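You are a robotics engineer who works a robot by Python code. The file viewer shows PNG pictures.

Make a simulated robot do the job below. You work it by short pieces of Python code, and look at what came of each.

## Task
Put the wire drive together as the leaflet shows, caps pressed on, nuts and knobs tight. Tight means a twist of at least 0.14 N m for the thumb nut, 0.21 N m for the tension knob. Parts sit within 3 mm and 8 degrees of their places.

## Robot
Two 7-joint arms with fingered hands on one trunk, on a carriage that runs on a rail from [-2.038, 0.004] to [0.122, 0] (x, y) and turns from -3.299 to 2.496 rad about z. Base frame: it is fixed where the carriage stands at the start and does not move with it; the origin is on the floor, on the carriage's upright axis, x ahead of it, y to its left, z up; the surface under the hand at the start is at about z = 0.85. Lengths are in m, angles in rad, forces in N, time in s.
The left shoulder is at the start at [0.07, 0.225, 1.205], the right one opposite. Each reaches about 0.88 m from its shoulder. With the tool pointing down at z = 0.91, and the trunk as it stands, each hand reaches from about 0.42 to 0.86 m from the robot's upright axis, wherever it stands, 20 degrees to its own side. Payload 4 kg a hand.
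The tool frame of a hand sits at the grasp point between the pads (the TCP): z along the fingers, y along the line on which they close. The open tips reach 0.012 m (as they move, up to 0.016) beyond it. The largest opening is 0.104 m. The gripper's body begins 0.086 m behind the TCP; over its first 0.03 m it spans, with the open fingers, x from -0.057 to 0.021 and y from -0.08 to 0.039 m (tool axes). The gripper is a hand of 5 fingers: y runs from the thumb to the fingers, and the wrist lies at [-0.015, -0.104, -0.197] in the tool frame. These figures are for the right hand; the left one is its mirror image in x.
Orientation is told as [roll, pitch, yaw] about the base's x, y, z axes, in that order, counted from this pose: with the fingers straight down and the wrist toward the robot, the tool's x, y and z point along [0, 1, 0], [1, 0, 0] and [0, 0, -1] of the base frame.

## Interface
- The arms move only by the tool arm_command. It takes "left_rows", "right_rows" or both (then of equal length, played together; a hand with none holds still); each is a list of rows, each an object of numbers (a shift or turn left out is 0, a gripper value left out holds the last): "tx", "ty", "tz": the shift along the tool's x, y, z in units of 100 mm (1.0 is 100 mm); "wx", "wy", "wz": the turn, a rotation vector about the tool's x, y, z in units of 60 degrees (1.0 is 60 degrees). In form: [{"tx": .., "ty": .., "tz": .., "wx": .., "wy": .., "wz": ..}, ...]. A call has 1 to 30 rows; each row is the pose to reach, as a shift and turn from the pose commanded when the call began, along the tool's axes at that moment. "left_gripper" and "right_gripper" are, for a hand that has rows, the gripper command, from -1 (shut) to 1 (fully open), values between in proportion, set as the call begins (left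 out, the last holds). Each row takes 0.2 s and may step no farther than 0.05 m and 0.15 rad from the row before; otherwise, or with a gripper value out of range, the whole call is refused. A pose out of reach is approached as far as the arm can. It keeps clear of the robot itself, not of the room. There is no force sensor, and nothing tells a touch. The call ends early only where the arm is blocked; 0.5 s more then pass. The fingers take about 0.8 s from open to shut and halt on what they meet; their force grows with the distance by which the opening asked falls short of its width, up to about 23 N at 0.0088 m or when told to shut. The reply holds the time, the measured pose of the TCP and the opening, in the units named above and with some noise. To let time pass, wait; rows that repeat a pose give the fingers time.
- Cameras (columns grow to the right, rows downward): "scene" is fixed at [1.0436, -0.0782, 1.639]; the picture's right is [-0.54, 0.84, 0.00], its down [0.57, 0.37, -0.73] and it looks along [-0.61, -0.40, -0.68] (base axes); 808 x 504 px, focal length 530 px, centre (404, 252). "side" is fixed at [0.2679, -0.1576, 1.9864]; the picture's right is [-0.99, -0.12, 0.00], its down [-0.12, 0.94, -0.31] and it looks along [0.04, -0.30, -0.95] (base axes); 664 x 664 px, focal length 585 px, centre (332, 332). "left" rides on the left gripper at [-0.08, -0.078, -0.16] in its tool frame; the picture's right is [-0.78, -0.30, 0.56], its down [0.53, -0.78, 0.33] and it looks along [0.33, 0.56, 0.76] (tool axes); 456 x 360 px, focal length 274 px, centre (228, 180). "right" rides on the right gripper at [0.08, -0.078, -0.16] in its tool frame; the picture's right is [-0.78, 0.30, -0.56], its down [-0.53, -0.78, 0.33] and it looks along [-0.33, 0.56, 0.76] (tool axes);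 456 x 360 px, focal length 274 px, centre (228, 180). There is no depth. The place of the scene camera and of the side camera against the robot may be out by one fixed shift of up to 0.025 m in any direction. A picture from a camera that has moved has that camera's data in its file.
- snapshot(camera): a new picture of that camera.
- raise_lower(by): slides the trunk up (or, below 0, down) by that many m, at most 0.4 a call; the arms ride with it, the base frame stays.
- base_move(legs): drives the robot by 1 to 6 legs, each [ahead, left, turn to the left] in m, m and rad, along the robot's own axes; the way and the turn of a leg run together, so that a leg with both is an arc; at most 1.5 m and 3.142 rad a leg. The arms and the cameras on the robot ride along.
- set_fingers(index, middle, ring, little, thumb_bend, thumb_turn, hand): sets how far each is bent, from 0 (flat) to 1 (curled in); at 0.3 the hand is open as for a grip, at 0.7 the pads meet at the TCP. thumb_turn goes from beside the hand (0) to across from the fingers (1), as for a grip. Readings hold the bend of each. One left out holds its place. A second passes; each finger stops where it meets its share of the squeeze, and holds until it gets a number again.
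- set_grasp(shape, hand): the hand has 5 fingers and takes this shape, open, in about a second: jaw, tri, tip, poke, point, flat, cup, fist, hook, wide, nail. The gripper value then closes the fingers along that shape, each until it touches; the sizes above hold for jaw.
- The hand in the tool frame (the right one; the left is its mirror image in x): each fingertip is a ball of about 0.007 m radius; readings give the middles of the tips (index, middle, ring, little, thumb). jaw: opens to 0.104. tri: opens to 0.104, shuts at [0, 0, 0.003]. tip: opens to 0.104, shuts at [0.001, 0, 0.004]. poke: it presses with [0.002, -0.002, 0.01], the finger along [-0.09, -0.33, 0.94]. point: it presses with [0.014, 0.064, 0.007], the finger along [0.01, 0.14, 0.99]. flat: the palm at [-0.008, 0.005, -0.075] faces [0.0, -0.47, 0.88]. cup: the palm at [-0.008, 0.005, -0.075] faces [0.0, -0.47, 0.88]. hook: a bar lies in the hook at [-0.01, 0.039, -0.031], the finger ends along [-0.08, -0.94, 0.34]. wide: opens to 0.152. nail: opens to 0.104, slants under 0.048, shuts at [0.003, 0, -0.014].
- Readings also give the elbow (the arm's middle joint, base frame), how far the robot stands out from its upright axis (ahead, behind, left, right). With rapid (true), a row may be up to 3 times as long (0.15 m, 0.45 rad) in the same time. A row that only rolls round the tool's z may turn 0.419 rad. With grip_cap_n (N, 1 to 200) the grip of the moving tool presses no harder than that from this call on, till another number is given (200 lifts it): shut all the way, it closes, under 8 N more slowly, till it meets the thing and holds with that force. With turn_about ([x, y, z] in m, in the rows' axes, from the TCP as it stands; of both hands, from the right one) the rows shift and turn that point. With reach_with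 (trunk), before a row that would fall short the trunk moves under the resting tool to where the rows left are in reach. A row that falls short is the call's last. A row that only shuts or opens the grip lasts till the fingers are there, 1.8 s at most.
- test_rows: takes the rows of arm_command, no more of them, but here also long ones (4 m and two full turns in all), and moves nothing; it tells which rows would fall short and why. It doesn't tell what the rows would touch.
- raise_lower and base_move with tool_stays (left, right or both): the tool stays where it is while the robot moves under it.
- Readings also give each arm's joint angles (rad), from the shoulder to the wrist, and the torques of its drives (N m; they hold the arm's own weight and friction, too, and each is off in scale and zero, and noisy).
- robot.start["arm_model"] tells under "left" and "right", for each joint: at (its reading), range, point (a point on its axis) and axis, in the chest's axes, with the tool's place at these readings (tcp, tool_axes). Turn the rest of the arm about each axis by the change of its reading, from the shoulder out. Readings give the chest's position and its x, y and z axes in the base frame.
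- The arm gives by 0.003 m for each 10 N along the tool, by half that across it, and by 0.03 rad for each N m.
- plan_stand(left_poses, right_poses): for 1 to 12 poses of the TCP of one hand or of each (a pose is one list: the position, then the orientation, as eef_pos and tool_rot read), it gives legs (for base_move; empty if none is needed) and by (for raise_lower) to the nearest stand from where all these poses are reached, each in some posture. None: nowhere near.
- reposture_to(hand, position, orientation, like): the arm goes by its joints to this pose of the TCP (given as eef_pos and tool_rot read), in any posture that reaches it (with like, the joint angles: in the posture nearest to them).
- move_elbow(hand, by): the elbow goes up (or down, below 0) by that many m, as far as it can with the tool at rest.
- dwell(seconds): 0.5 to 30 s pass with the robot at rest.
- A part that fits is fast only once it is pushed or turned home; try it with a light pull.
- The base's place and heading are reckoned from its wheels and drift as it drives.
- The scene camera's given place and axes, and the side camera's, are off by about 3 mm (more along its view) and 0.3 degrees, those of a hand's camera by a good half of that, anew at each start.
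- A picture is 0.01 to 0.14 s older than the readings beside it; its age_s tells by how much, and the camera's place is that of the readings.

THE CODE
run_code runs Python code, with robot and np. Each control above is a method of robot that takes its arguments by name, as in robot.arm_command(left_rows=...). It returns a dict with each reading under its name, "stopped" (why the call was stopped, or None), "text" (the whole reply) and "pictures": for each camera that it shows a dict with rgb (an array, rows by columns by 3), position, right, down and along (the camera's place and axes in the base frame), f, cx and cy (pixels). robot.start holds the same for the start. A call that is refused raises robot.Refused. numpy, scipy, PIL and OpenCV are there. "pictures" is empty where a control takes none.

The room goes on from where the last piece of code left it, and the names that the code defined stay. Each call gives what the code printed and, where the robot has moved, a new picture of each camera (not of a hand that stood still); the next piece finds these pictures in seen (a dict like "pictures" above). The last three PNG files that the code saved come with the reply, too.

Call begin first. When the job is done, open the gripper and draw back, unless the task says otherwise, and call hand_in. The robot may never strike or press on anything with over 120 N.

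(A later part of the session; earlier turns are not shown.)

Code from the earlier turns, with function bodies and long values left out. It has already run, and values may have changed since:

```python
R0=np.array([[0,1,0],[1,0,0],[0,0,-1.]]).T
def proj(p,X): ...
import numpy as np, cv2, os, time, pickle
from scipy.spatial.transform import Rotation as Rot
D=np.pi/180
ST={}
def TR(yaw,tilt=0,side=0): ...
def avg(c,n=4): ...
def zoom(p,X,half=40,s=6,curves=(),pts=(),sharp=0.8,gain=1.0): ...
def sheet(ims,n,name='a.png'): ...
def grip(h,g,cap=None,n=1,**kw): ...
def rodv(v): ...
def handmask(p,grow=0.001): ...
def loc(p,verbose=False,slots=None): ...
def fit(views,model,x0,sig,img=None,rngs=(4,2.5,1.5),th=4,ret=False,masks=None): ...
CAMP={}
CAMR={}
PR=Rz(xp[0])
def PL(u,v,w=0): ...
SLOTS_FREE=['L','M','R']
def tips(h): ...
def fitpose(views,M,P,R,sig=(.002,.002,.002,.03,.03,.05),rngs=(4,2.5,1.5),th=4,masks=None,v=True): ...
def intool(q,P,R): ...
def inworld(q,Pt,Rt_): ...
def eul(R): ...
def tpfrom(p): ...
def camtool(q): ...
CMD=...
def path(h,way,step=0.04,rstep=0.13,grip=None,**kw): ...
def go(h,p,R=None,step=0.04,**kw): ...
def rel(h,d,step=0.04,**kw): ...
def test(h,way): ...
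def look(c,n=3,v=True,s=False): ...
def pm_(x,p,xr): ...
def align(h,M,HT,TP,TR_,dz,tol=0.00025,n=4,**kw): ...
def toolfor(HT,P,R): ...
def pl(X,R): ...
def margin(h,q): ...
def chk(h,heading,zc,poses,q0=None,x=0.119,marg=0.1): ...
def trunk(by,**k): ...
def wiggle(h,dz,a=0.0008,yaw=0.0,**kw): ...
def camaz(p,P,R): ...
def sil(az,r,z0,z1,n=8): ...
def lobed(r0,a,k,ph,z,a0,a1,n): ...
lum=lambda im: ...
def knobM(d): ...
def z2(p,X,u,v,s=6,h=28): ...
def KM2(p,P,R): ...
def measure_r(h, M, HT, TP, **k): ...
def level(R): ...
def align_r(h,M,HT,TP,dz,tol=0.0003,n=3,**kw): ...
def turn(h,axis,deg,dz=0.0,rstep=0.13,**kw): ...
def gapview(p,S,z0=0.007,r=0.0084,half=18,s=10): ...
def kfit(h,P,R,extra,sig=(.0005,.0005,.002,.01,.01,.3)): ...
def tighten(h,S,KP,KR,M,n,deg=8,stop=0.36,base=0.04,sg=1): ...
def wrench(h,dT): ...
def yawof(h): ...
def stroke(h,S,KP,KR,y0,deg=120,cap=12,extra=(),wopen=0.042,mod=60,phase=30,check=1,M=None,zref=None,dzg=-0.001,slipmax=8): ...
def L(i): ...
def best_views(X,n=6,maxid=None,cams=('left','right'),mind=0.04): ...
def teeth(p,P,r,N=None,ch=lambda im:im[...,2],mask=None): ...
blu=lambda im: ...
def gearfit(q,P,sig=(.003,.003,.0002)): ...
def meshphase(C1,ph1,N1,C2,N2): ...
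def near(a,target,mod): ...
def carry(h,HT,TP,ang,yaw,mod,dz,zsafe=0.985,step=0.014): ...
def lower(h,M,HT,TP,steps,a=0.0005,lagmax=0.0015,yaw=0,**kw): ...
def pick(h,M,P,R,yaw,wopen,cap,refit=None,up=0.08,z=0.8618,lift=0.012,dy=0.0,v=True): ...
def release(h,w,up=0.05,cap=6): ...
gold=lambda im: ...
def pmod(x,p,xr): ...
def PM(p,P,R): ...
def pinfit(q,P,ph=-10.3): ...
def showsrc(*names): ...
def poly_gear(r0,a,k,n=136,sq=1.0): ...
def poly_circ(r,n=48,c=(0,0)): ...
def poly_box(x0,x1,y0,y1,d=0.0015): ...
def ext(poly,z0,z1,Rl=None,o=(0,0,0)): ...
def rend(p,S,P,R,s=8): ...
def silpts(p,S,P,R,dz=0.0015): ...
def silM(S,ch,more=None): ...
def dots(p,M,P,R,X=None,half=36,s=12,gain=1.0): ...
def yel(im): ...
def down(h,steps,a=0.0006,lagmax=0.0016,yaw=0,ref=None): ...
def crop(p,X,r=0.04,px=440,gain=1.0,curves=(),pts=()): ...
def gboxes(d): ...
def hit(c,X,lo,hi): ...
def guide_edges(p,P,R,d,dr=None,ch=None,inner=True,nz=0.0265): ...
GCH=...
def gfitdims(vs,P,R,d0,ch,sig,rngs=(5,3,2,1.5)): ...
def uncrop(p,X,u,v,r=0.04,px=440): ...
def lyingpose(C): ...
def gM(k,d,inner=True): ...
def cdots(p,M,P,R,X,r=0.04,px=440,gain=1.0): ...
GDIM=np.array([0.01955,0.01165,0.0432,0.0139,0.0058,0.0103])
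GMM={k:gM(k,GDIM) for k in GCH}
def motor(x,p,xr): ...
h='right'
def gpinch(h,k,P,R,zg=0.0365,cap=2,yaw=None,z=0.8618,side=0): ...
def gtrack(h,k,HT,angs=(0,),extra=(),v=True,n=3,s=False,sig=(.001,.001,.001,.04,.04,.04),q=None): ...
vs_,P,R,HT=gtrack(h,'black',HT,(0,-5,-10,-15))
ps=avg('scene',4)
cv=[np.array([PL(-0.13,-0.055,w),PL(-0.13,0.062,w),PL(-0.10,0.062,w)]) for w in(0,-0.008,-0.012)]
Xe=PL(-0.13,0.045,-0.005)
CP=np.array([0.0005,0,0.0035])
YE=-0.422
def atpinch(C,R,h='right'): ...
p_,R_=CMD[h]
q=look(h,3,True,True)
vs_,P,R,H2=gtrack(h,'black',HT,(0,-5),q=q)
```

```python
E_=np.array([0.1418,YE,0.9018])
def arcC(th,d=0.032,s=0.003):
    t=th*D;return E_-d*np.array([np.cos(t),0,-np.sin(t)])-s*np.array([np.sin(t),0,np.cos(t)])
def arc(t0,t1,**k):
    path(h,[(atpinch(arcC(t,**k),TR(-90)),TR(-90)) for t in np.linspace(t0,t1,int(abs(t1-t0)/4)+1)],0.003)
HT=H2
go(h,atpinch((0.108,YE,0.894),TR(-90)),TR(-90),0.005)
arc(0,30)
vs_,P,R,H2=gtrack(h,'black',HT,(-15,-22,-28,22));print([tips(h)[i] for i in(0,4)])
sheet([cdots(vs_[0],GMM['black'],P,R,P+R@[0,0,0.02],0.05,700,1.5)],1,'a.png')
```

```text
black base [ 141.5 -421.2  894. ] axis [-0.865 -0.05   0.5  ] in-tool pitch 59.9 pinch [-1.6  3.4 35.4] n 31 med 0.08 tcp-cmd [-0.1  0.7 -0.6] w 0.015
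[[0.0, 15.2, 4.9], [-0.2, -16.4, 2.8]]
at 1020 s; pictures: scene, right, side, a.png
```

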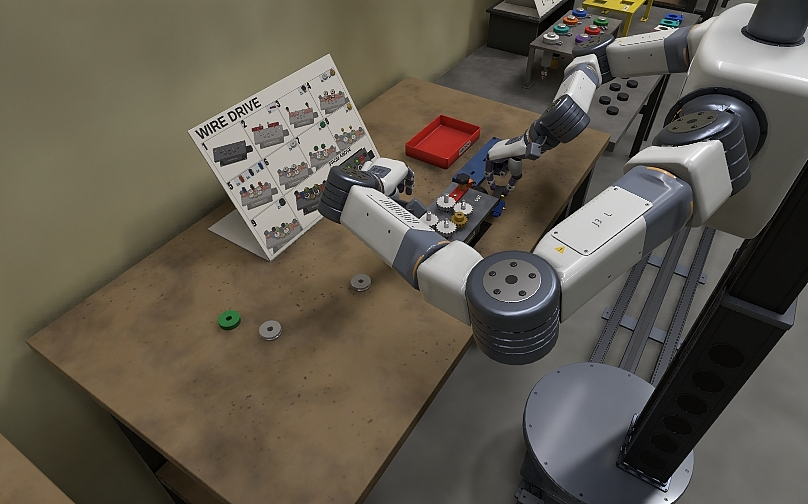

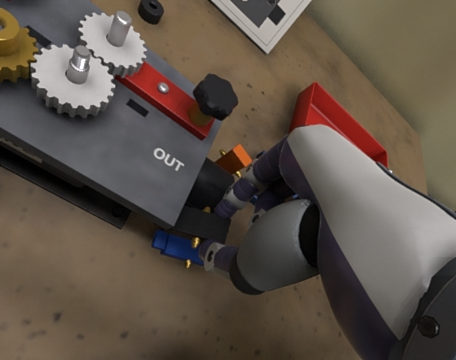

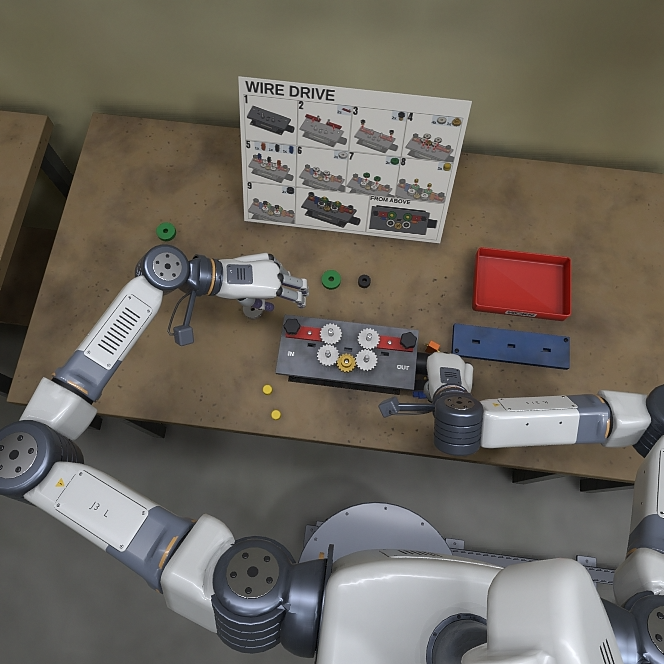

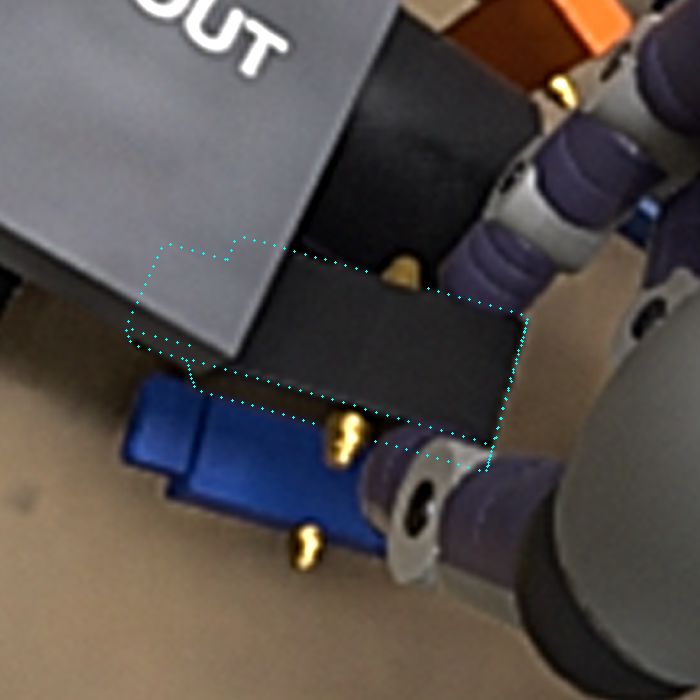

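```python
HT=H2;arc(30,60)
vs_,P,R,H2=gtrack(h,'black',HT,(-25,-30,-35));print([tips(h)[i] for i in(0,4)])
ims=[cdots(vs_[0],GMM['black'],P,R,P+R@[0,0,0.02],0.05,700,1.8)]
off=(H2[1].T@(CP-H2[0]))[1]
if off<0.0048:
    HT=H2;arc(60,88,s=0.0025)
    rel(h,[-0.012,0,0.003],0.003);rel(h,[-0.01,0.02,0.02],0.005)
    vs_,P,R,H2=gtrack(h,'black',HT,(-22,-28,-33),extra=('left',));print([tips(h)[i] for i in(0,4)])
    ims+=[cdots(p,GMM['black'],P,R,P+R@[0,0,0.02],0.05,700,1.8) for p in vs_]
sheet(ims,3,'a.png')
```

```text
black base [ 138.1 -421.9  894. ] axis [-0.501  0.001  0.865] in-tool pitch 30.1 pinch [-0.2  3.8 36.5] n 28 med 0.18 tcp-cmd [-0.1  0.7 -0.5] w 0.0139
[[0.0, 15.2, 4.9], [1.0, -16.7, 2.7]]
black base [ 117.9 -401.   919.2] axis [-0.15  -0.04   0.988] in-tool pitch 8.6 pinch [-0.1  3.1 35.6] n 185 med 0.17 tcp-cmd [-0.6 -0.2 -1.9] w 0.0153
[[0.0, 15.2, 4.9], [1.0, -16.7, 2.7]]
at 1026 s; pictures: scene, right, side
```

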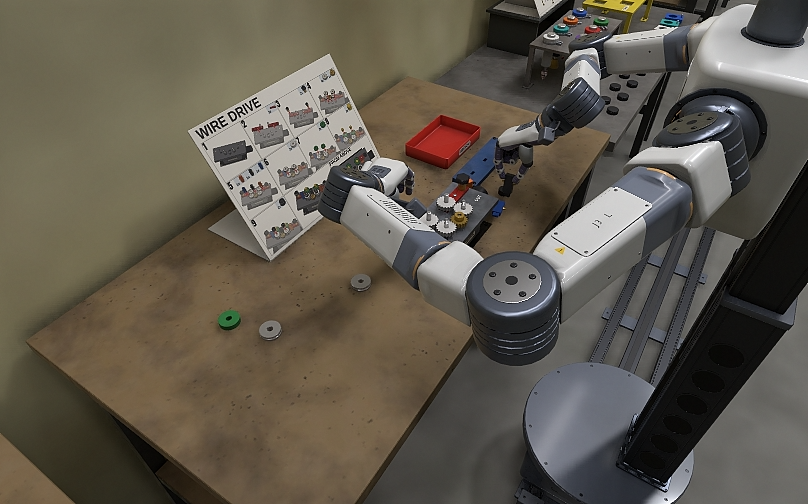

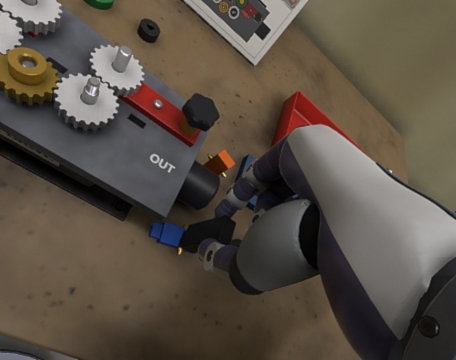

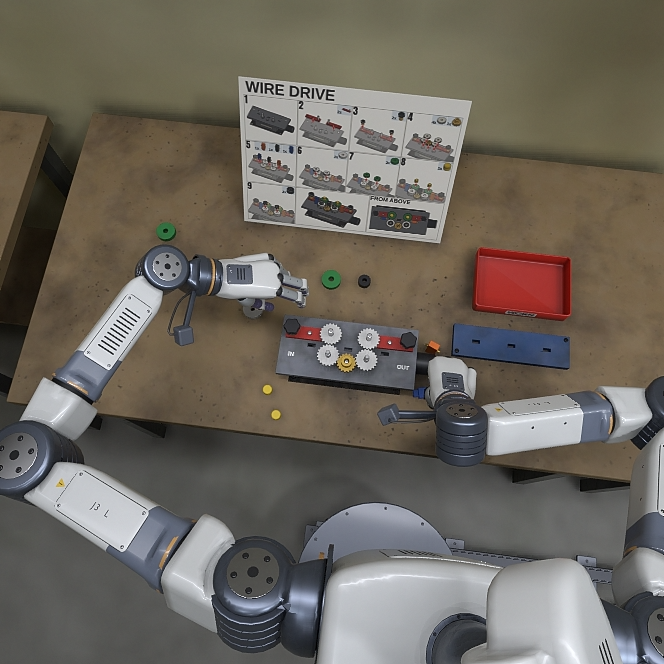

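```python
sheet([cv2.resize(i,(600,600)) for i in ims],3,'a.png')
```

```text
at 1026 s; pictures: a.png
```

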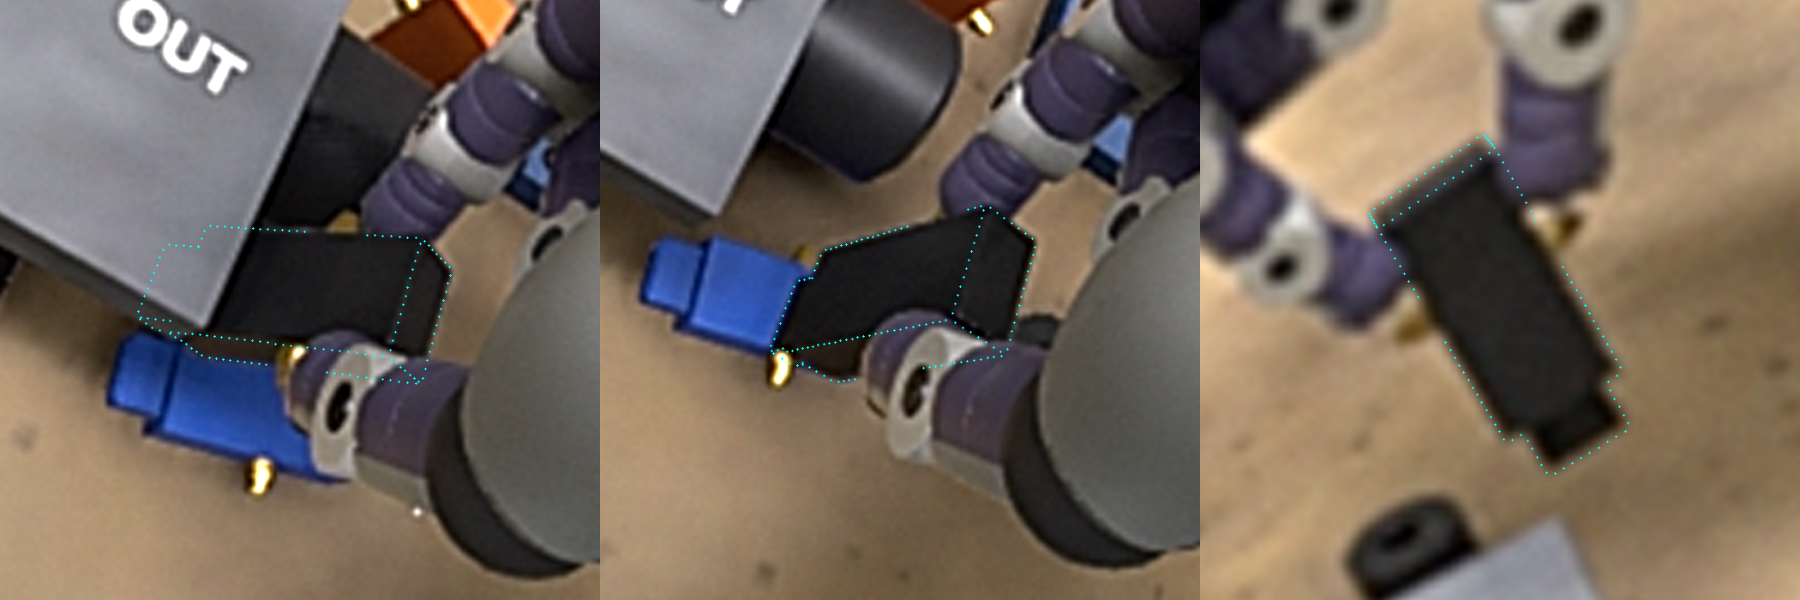

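```python
HT=H2
SL={k:PL(u,0,0) for k,u in(('L',0.0699),('M',0),('R',-0.0699))}
grip(h,-1,cap=5,n=2)
def gcarry(h,HT,TP,TR_,dz,zs=1.012):
    p_,R_=CMD[h];Xt,Rt=toolfor(HT,TP+[0,0,dz],TR_)
    path(h,[([p_[0],p_[1],zs],R_,0.008),([Xt[0],Xt[1],zs],Rt,0.012),(Xt,Rt,0.006)],rstep=0.08)
print(eul(toolfor(HT,SL['M'],PR)[1]@R0.T))
gcarry(h,HT,SL['M'],PR,0.0103+0.018)
def grep(k,TP,TR_,P,R): print('   tab end - target mm',np.round((P+R@[0,0,-0.0103]-TP)*1e3,2),'deg',eul(R@TR_.T))
SLOTS_FREE[:]=['L','R']
vs_,P,R,HT=gtrack(h,'black',HT,extra=('left',),s=True);grep('black',SL['M'],PR,P,R)
sheet([cdots(p,GMM['black'],P,R,P+R@[0,0,0.01],0.05,800,1.8) for p in vs_],2,'a.png')
```

```text
[-8.6 -2.2 -1.5]
black base [ 274.  -470.5  942.9] axis [-0.032 -0.001  0.999] in-tool pitch 8.6 pinch [ 0.2  2.5 34.2] n 126 med 0.24 tcp-cmd [0. 0. 0.] w 0.0133
   tab end - target mm [ 2.48  0.47 18.76] deg [ 0.1 -1.8 -2.2]
at 1035 s; pictures: scene, right, side, a.png
```

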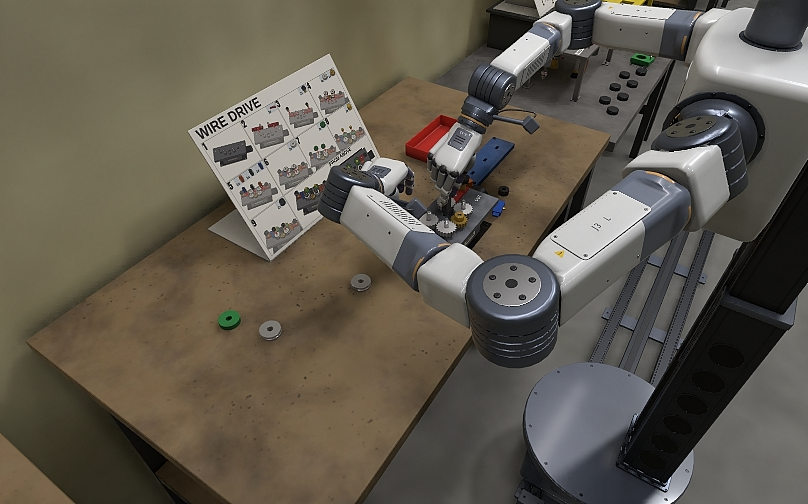

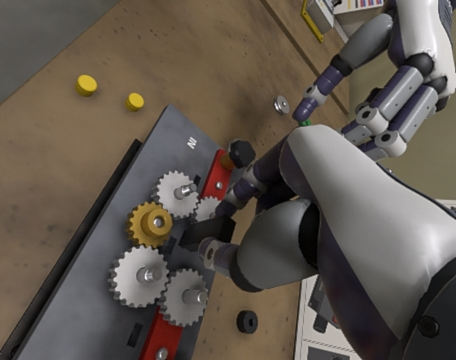

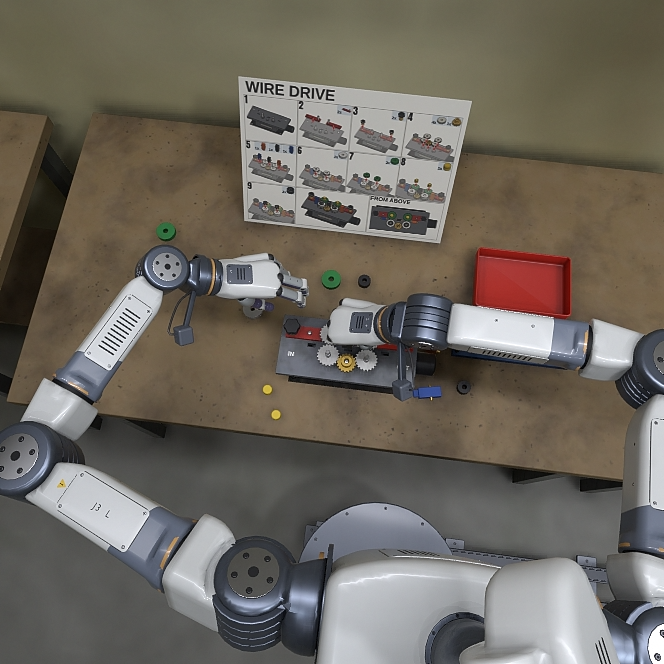

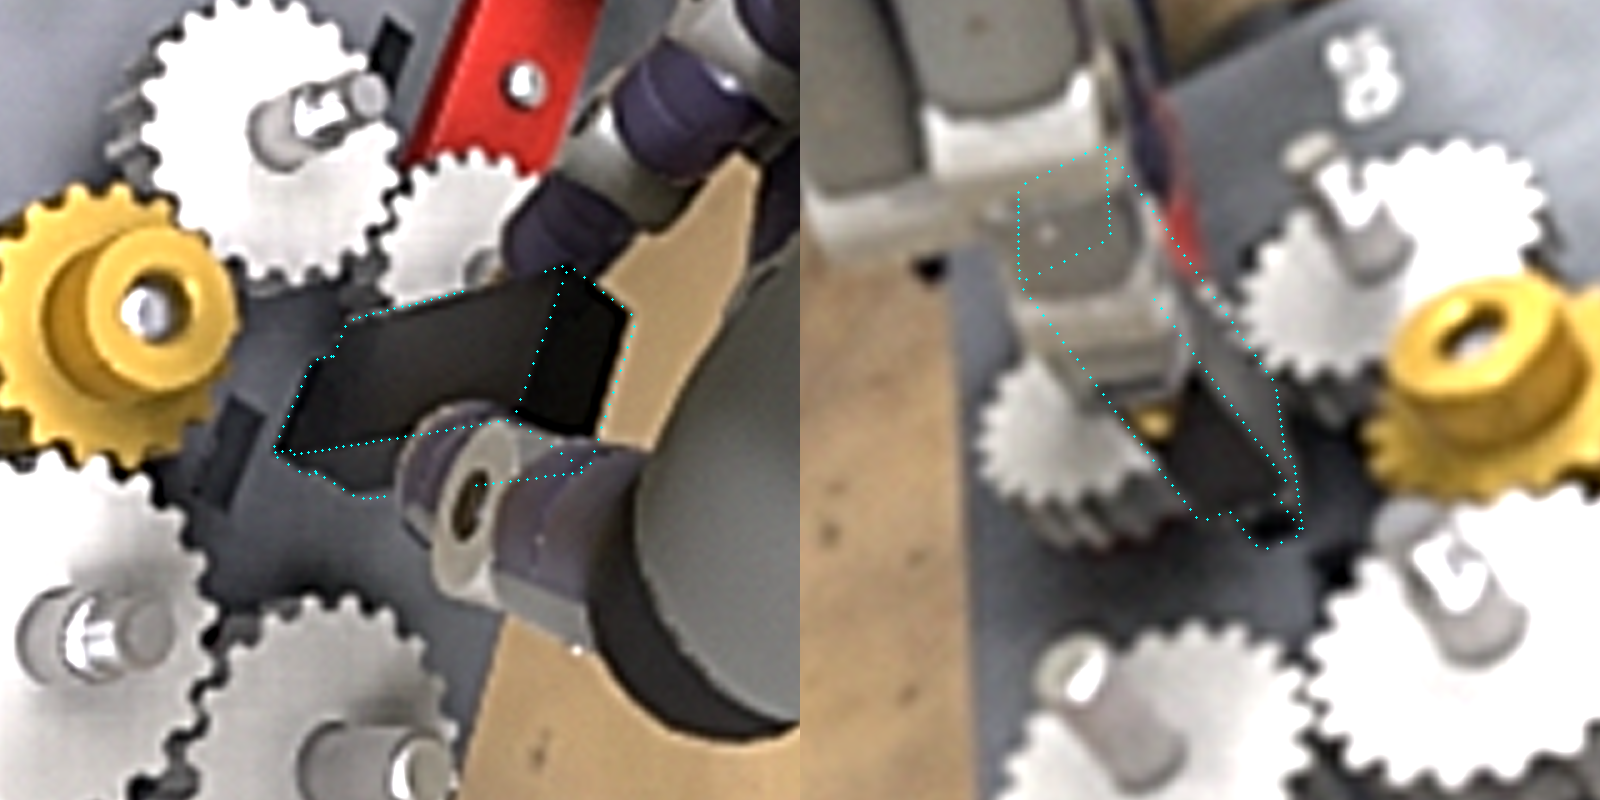

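```python
lib='''
def camat(h,p,R):
    A=R@CAMR[h];return dict(position=np.asarray(p)+R@CAMP[h],right=A[:,0],down=A[:,1],along=A[:,2],f=274.4,cx=228.,cy=180.)
def eyeposes(h,X,az,el,dist,yaws,tilts=(0,-10,-20,-30,-40),sides=(0,)):
    c=X+dist*np.array([np.cos(az*D)*np.cos(el*D),np.sin(az*D)*np.cos(el*D),np.sin(el*D)]);out=[]
    want=np.array([335,170]) if h=='left' else np.array([121,170])
    for y in yaws:
        for t in tilts:
            for s in sides:
                R=TR(y,t,s);p=c-R@CAMP[h];uv=proj(camat(h,p,R),X);out.append((np.linalg.norm(uv-want),y,t,s,p,uv))
    out.sort(key=lambda o:o[0]);return out
def othermask(p,h,grow=0.002):
    """mask of hand h (as it stands now) in picture p"""
    H_,W_=p['rgb'].shape[:2];m=np.zeros((H_,W_),np.uint8);pt,Rt=CMD[h];sg=1 if h=='right' else -1;T=np.array(ST[h+'_fingertips'])
    ch=[]
    for i,t in enumerate(T):
        if i==4: ch.append([t,t+[0,-0.004,-0.02],np.array([0.003*sg,-0.035,-0.07])])
        elif t[2]>-0.03: ch.append([t,t+[0,0.013,-0.013],t+[0,0.026,-0.035],np.array([t[0],0.032,-0.085])])
        else: ch.append([t,t+[0,0.016,0.012],t+[0,0.04,0.015],np.array([t[0],0.03,-0.085])])
    for c in ch:
        for j in range(len(c)-1):
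            for s in np.linspace(0,1,8):
                X=pt+Rt@(c[j]+(c[j+1]-c[j])*s);z=(X-p['position'])@p['along']
                if z<0.03:continue
                uv=proj(p,X);cv2.circle(m,(int(round(uv[0])),int(round(uv[1]))),int(np.ceil((0.007+0.002*(j+s)+grow)*p['f']/z)),1,-1)
    return m
'''
open('lib18.py','w').write(lib);exec(lib)
X=SL['M']+[0,0,0.03]
for az in(35,50,65):
  for el in(35,45):
    o=eyeposes('left',X,az,el,0.27,range(-180,-60,5))[0];print(az,el,o[1:4],np.round(o[4],3),np.round(o[5]),test('left',[(o[4],TR(*o[1:4]))]).split('\nleft fing')[0][:100])
```

```text
35 35 (-145, -30, 0) [ 0.378 -0.493  0.998] [340. 172.] every row is in reach
35 45 (-145, -20, 0) [ 0.37  -0.499  1.01 ] [340. 172.] every row is in reach
50 35 (-130, -30, 0) [ 0.38  -0.465  0.998] [340. 172.] every row is in reach
50 45 (-130, -20, 0) [ 0.374 -0.473  1.01 ] [340. 172.] every row is in reach
65 35 (-115, -30, 0) [ 0.375 -0.437  0.998] [340. 172.] every row is in reach
65 45 (-115, -20, 0) [ 0.371 -0.447  1.01 ] [340. 172.] every row is in reach
at 1035 s; pictures: scene, side
```

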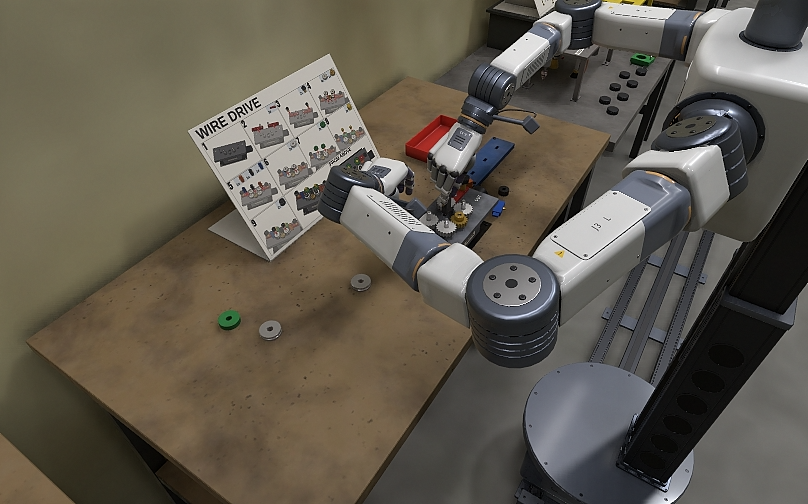

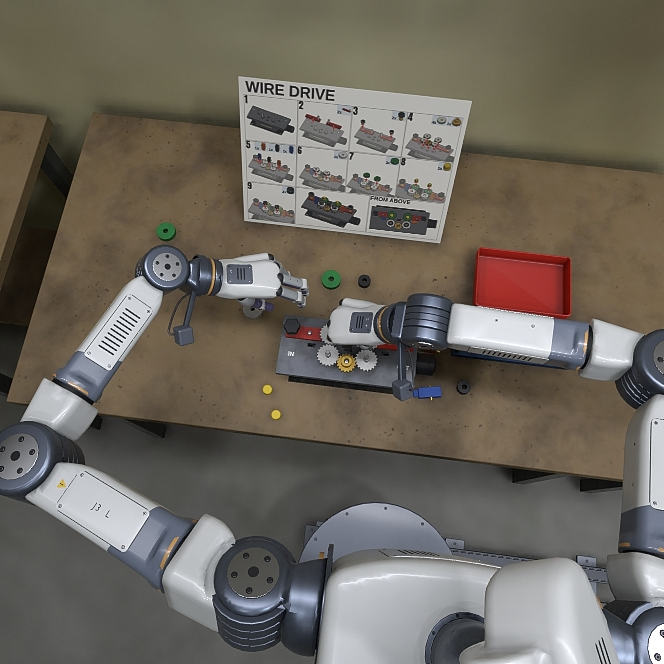

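```python
def gfit2(h,k,HT,vs,sig=(.001,.001,.001,.04,.04,.04),rngs=(3,2,1.5),v=True):
    q=vs[0];P,R=inworld(q,*HT)
    ms=[handmask(p) if p is q else np.maximum(handmask(p),othermask(p,h)) for p in vs]
    P,R=fitpose(vs,GMM[k],P,R,sig=sig,rngs=rngs,masks=ms,v=False);H=intool(q,P,R)
    if v:print(k,'pinch',np.round(H[1].T@(CP*[1 if h=='right' else -1,1,1]-H[0])*1e3,1),'n',fit.info['n'],'med %.2f'%fit.info['med'],'sd',np.round(fit.info['sd'][:3]*1e3,2),'tcp-cmd',np.round((camtool(q)[0]-CMD[h][0])*1e3,1),[p['nf'] for p in vs])
    return P,R,H,ms
def mdots(p,m,M,P,R,X,r=0.05,px=600,gain=1.8):
    p2=dict(p);im=p['rgb'].copy();im[m>0]=(im[m>0]*0.6+np.array([40,0,0])).astype(np.uint8);p2['rgb']=im
    return cdots(p2,M,P,R,X,r,px,gain)
go('left',(0.385,-0.445,1.012),TR(-115,-20));qa=look('left',3,True,True)
go('left',(0.39,-0.46,1.003),TR(-130,-30));qb=look('left',3,True,True)
q=look(h,3,True,True)
P,R,HT,ms=gfit2(h,'black',HT,[q,qa,qb]);grep('black',SL['M'],PR,P,R)
sheet([mdots(p,m,GMM['black'],P,R,P+R@[0,0,0.01],0.04) for p,m in zip([q,qa,qb],ms)],3,'a.png')
```

```text
look left (10, 65) TCP [ 384.3 -445.1 1012.1] -cmd mm [-0.7 -0.1  0.1] mrad [-1.9  2.6 -0.1] w 0.0461
look left (8, 48) TCP [ 390.7 -459.8 1003.2] -cmd mm [0.7 0.2 0.2] mrad [-1.6 -3.1 -1.2] w 0.0459
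look right (34, 66) TCP [ 272.5 -468.7  980.6] -cmd mm [-0.5 -0.6 -0. ] mrad [-0.7  0.1  0.4] w 0.0133
black pinch [-1.2  2.7 35.8] n 200 med 0.31 sd [0.05 0.05 0.06] tcp-cmd [0. 0. 0.] [(34, 66), (10, 65), (8, 48)]
   tab end - target mm [ 1.04 -1.23 17.17] deg [-0.9  1.  -2.7]
at 1039 s; pictures: scene, left, side, a.png
```

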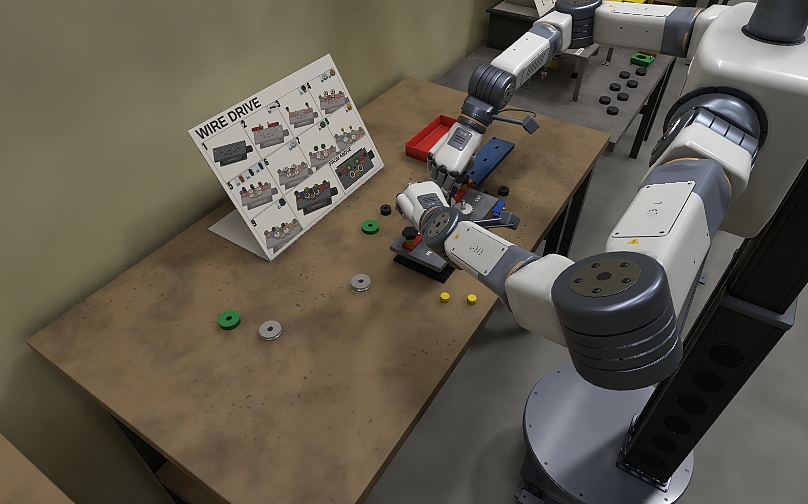

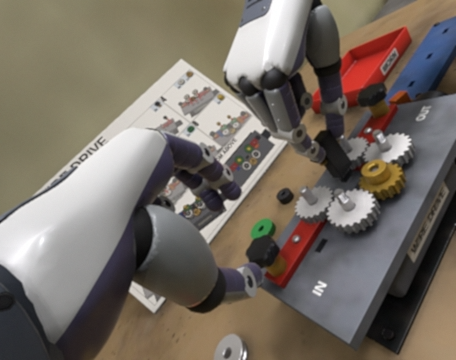

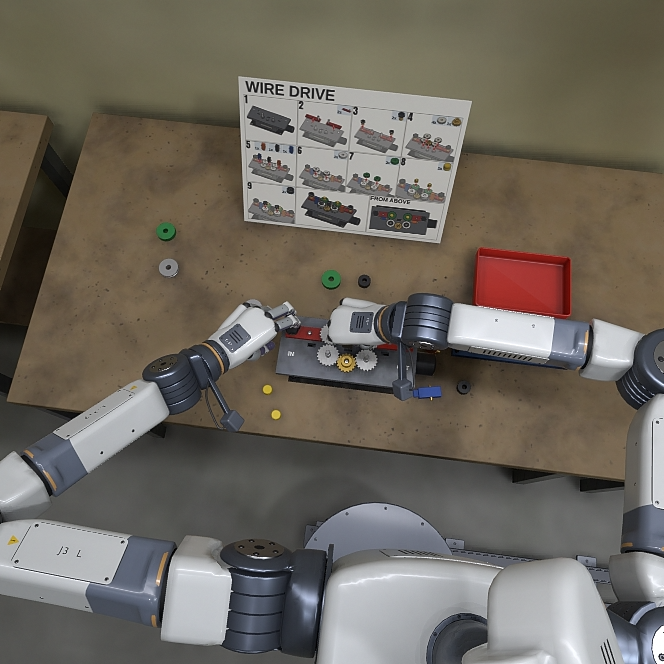

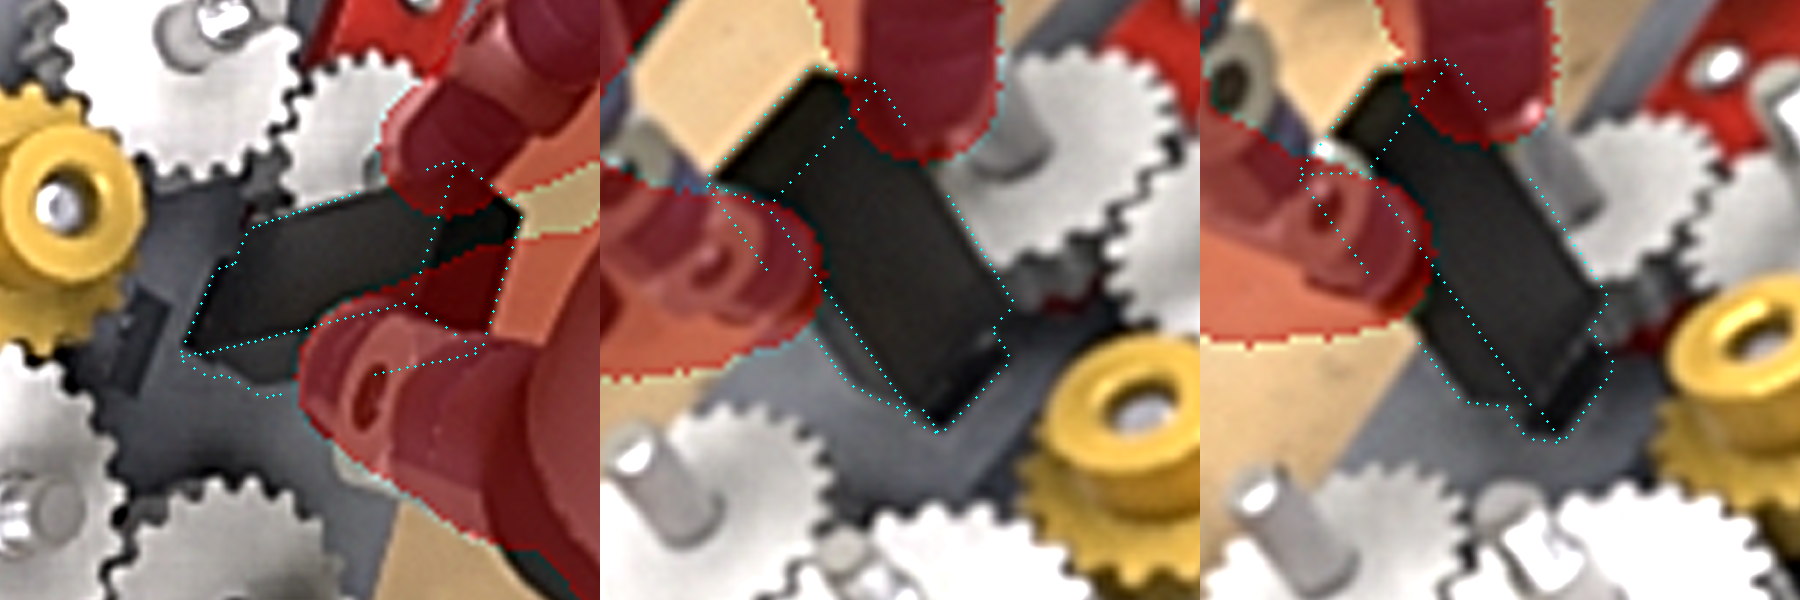

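```python
lin=lambda im:(np.maximum(im,0)/255.)**2.2*1500
GCH['black']=lambda im:-lin(im).mean(-1)
def gfit2(h,k,HT,vs,sig=(.001,.001,.001,.04,.04,.04),rngs=(3,2,1.5),v=True,ms=None,inner=False):
    q=vs[0];P,R=inworld(q,*HT);o=np.array([0,0,0.036])
    if ms is None: ms=[handmask(p) if p is q else np.maximum(handmask(p),othermask(p,h)) for p in vs]
    def model(x,p,xr):
        xr=x if xr is None else xr
        Rr=rodv(xr[3:6])@R;key=(id(p),xr.tobytes())
        if key not in cache:cache[key]=guide_edges(p,P+R@o+xr[:3]-Rr@o,Rr,GDIM,None,GCH[k],inner)
        Rx_=rodv(x[3:6])@R;b=x[6+(p['cam']=='left')]*np.linalg.norm(p['position']-P)/p['f'];out=[]
        for m,pol,c in cache[key]:
            if pol:m=m+(m[2]-m[0])*1e4*b
            out.append(((m-o)@Rx_.T+P+R@o+x[:3],pol,c))
        return out
    cache={}
    x=fit(vs,model,np.zeros(8),list(sig)+[0.3,0.3],rngs=rngs,masks=ms)
    R2=rodv(x[3:6])@R;P2=P+R@o+x[:3]-R2@o;H=intool(q,P2,R2)
    if v:print(k,'pinch',np.round(H[1].T@(CP*[1 if h=='right' else -1,1,1]-H[0])*1e3,1),'bias px',np.round(x[6:],2),'n',fit.info['n'],'med %.2f'%fit.info['med'],'tcp-cmd',np.round((camtool(q)[0]-CMD[h][0])*1e3,1),[p['nf'] for p in vs])
    return P2,R2,H,ms
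for V_ in([q,qa],[q,qb],[q,qa,qb]):
    P,R,H2,ms=gfit2(h,'black',HT,V_);grep('black',SL['M'],PR,P,R)
sheet([mdots(p,m,GMM['black'],P,R,P+R@[0,0,0.01],0.04) for p,m in zip([q,qa,qb],ms)],3,'a.png')
```

```text
black pinch [-1.   2.6 35. ] bias px [-0.43 -0.23] n 106 med 0.11 tcp-cmd [0. 0. 0.] [(34, 66), (10, 65)]
   tab end - target mm [ 1.58  0.18 17.91] deg [ 0.7  0.3 -2.5]
black pinch [-1.3  3.2 35.2] bias px [-0.36 -0.34] n 102 med 0.13 tcp-cmd [0. 0. 0.] [(34, 66), (8, 48)]
   tab end - target mm [ 1.88 -0.09 17.65] deg [ 1.1  0.3 -2.5]
black pinch [-0.9  2.9 35.2] bias px [-0.31 -0.3 ] n 162 med 0.13 tcp-cmd [0. 0. 0.] [(34, 66), (10, 65), (8, 48)]
   tab end - target mm [ 1.83 -0.07 17.73] deg [ 0.8 -0.1 -1.7]
at 1039 s; pictures: a.png
```

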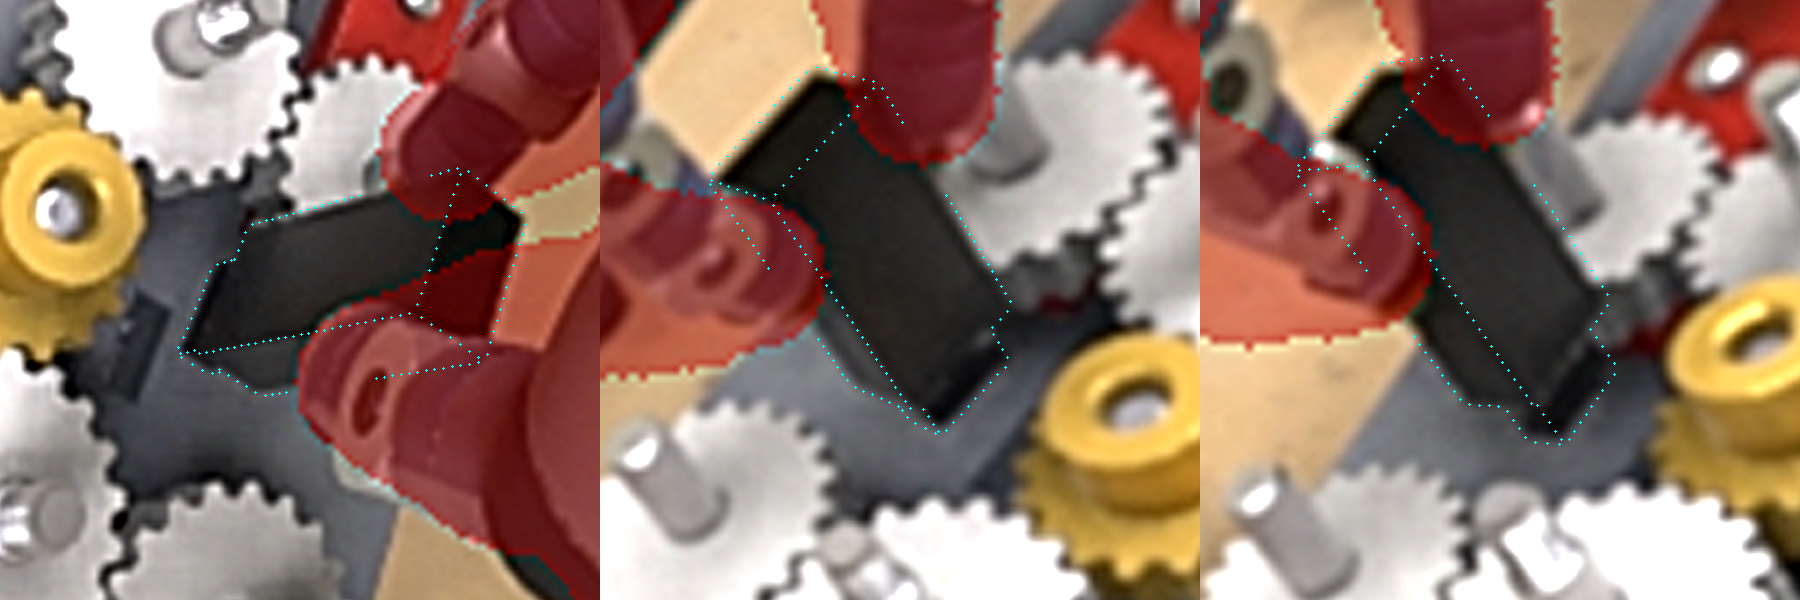

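```python
HT=H2
def galign(h,k,HT,TP,TR_,dz,n=3,tol=0.0003,eye='left',**kw):
    for i in range(n+1):
        q=look(h,3,False,True);vs=[q]+([loc(avg(eye,3))] if eye else [])
        P,R,H2,ms=gfit2(h,k,HT,vs,sig=(.0005,.0005,.0005,.015,.015,.015),**kw);grep(k,TP,TR_,P,R)
        e=P+R@[0,0,-0.0103]-TP-[0,0,dz]
        if i==n or(np.linalg.norm(e[:2])<tol and abs(e[2])<0.001 and np.abs(eul(R@TR_.T)).max()<1.0):break
        HT=((HT[0]+H2[0])/2,Rot.from_matrix([HT[1],H2[1]]).mean().as_matrix()) if i else H2
        go(h,*toolfor(HT,TP+[0,0,0.0103+dz],TR_),0.004)
    return vs,P,R,HT,ms
go('left',(0.385,-0.45,1.015),TR(-125,-20));look('left',2,True,True)
go(h,*toolfor(HT,SL['M']+[0,0,0.0103+0.004],PR),0.004)
vs_,P,R,HT,ms=galign(h,'black',HT,SL['M'],PR,0.0025)
def slotc(k): return np.array([SL[k]+PR@[a*0.0073,b*0.00325,0] for a,b in((-1,-1),(1,-1),(1,1),(-1,1),(-1,-1))])
sheet([mdots(p,m,GMM['black'],P,R,P+R@[0,0,0.01],0.04,800) for p,m in zip(vs_,ms)],2,'a.png')
```

```text
look left (12, 75) TCP [ 384.8 -451.  1014.3] -cmd mm [-0.2 -1.  -0.7] mrad [1.2 4.3 1.4] w 0.0459
black pinch [-1.1  3.3 35.6] bias px [-0.45 -0.26] n 83 med 0.16 tcp-cmd [0. 0. 0.] [(29, 67), (11, 70)]
   tab end - target mm [-1.65  1.12  3.92] deg [1.2 0.9 0.1]
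black pinch [-0.8  3.6 35.8] bias px [-0.56 -0.16] n 71 med 0.10 tcp-cmd [0. 0. 0.] [(28, 63), (11, 70)]
   tab end - target mm [0.81 0.52 2.95] deg [ 0.5 -0.8 -0.1]
black pinch [-1.   3.4 35.7] bias px [-0.44 -0.25] n 68 med 0.13 tcp-cmd [0. 0. 0.] [(28, 64), (11, 70)]
   tab end - target mm [-0.21 -0.27  2.42] deg [-0.1  0.   0.1]
black pinch [-1.4  3.9 35.8] bias px [-0.44 -0.44] n 67 med 0.13 tcp-cmd [0. 0. 0.] [(24, 65), (11, 72)]
   tab end - target mm [-0.05 -0.39  1.2 ] deg [0.4 0.5 0.1]
at 1043 s; pictures: scene, right, left, side, a.png
```

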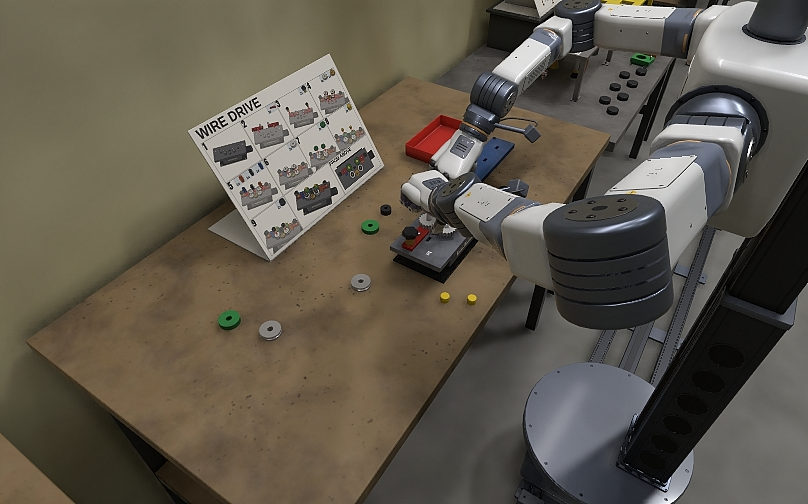

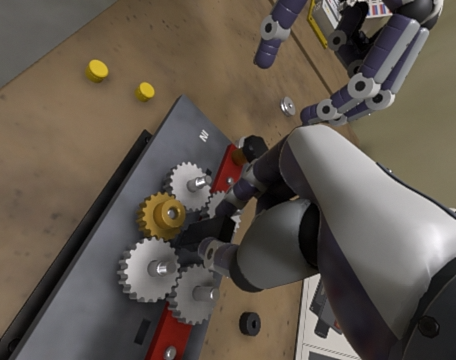

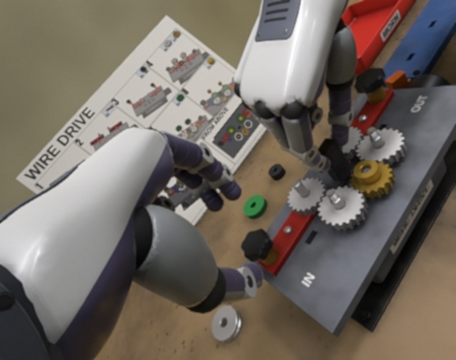

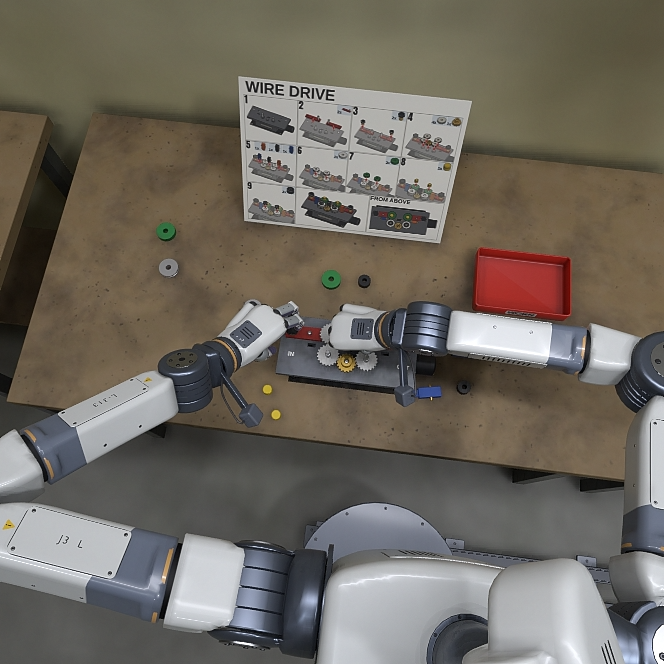

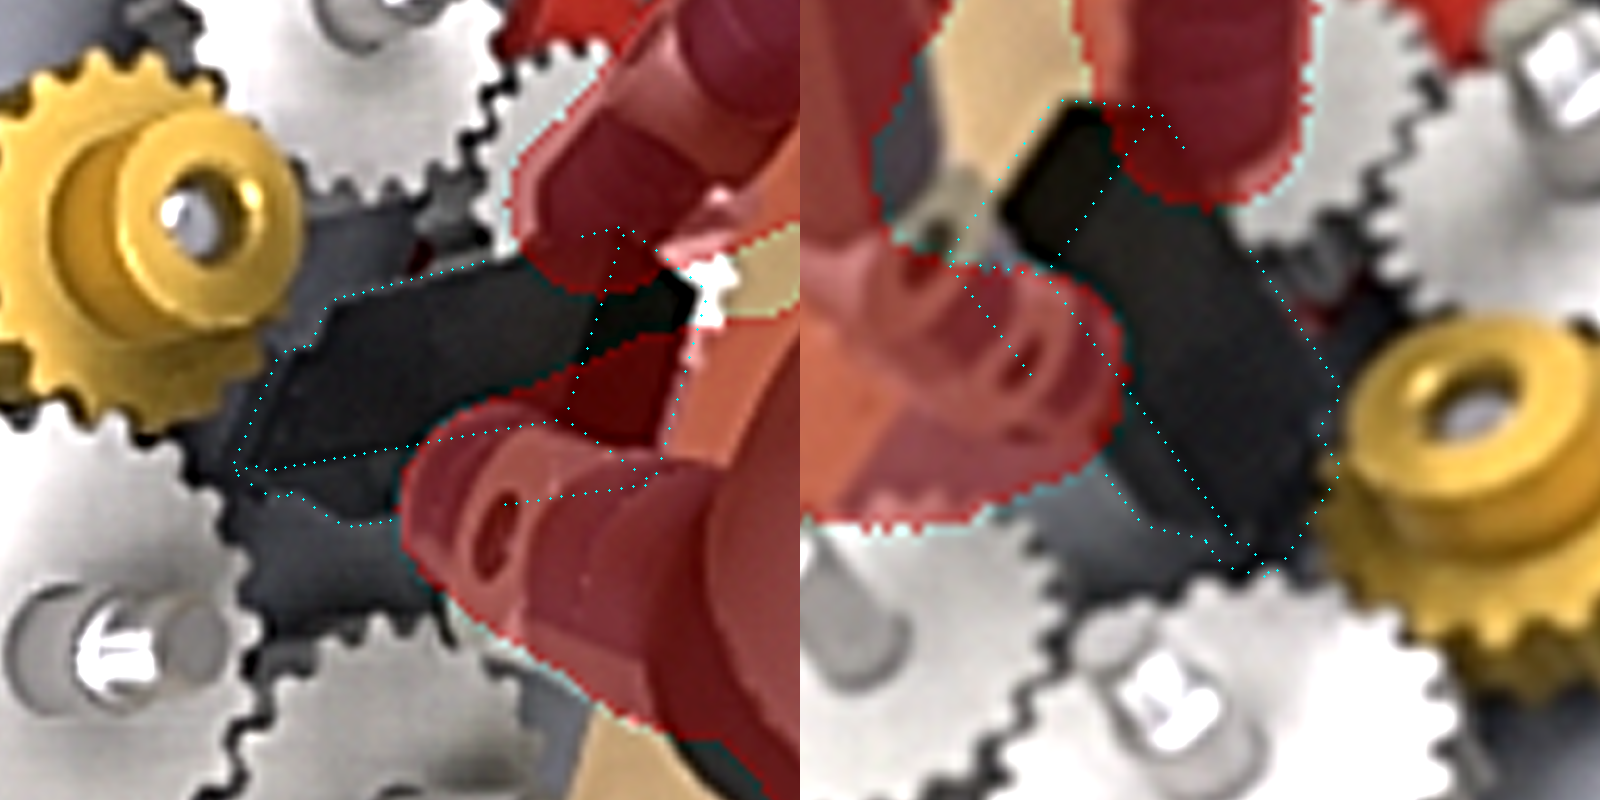

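```python
ql=down(h,[0.002,0.0015,0.002],a=0.0007,lagmax=0.0011,ref=(HT,SL['M']))
qb=look('left',3,False)
P,R,H2,ms=gfit2(h,'black',HT,[ql,qb],sig=(.001,.001,.001,.04,.03,.03));grep('black',SL['M'],PR,P,R)
sheet([mdots(p,m*0,GMM['black'],*inworld(ql,*HT),P+R@[0,0,0.01],0.04,800) for p,m in zip([ql,qb],ms)],2,'a.png')
```

```text
tcp-cmd [ 0.4 -1.1  0.5] part-target [ 0.3 -1.4 10.2] (25, 64) 0.0133
tcp-cmd [ 0.2 -0.9  0.1] part-target [ 0.1 -1.3  8.2] (25, 60) 0.0133
tcp-cmd [-0.9 -0.7  0.6] part-target [-1.  -1.   6.8] (28, 61) 0.0133
black pinch [-0.8  3.2 35.2] bias px [-0.29 -0.46] n 72 med 0.17 tcp-cmd [-0.9 -0.7  0.6] [(28, 61), (11, 74)]
   tab end - target mm [-0.73 -0.87 -2.99] deg [-0.3 -0.3  1.9]
at 1046 s; pictures: scene, right, side, a.png
```

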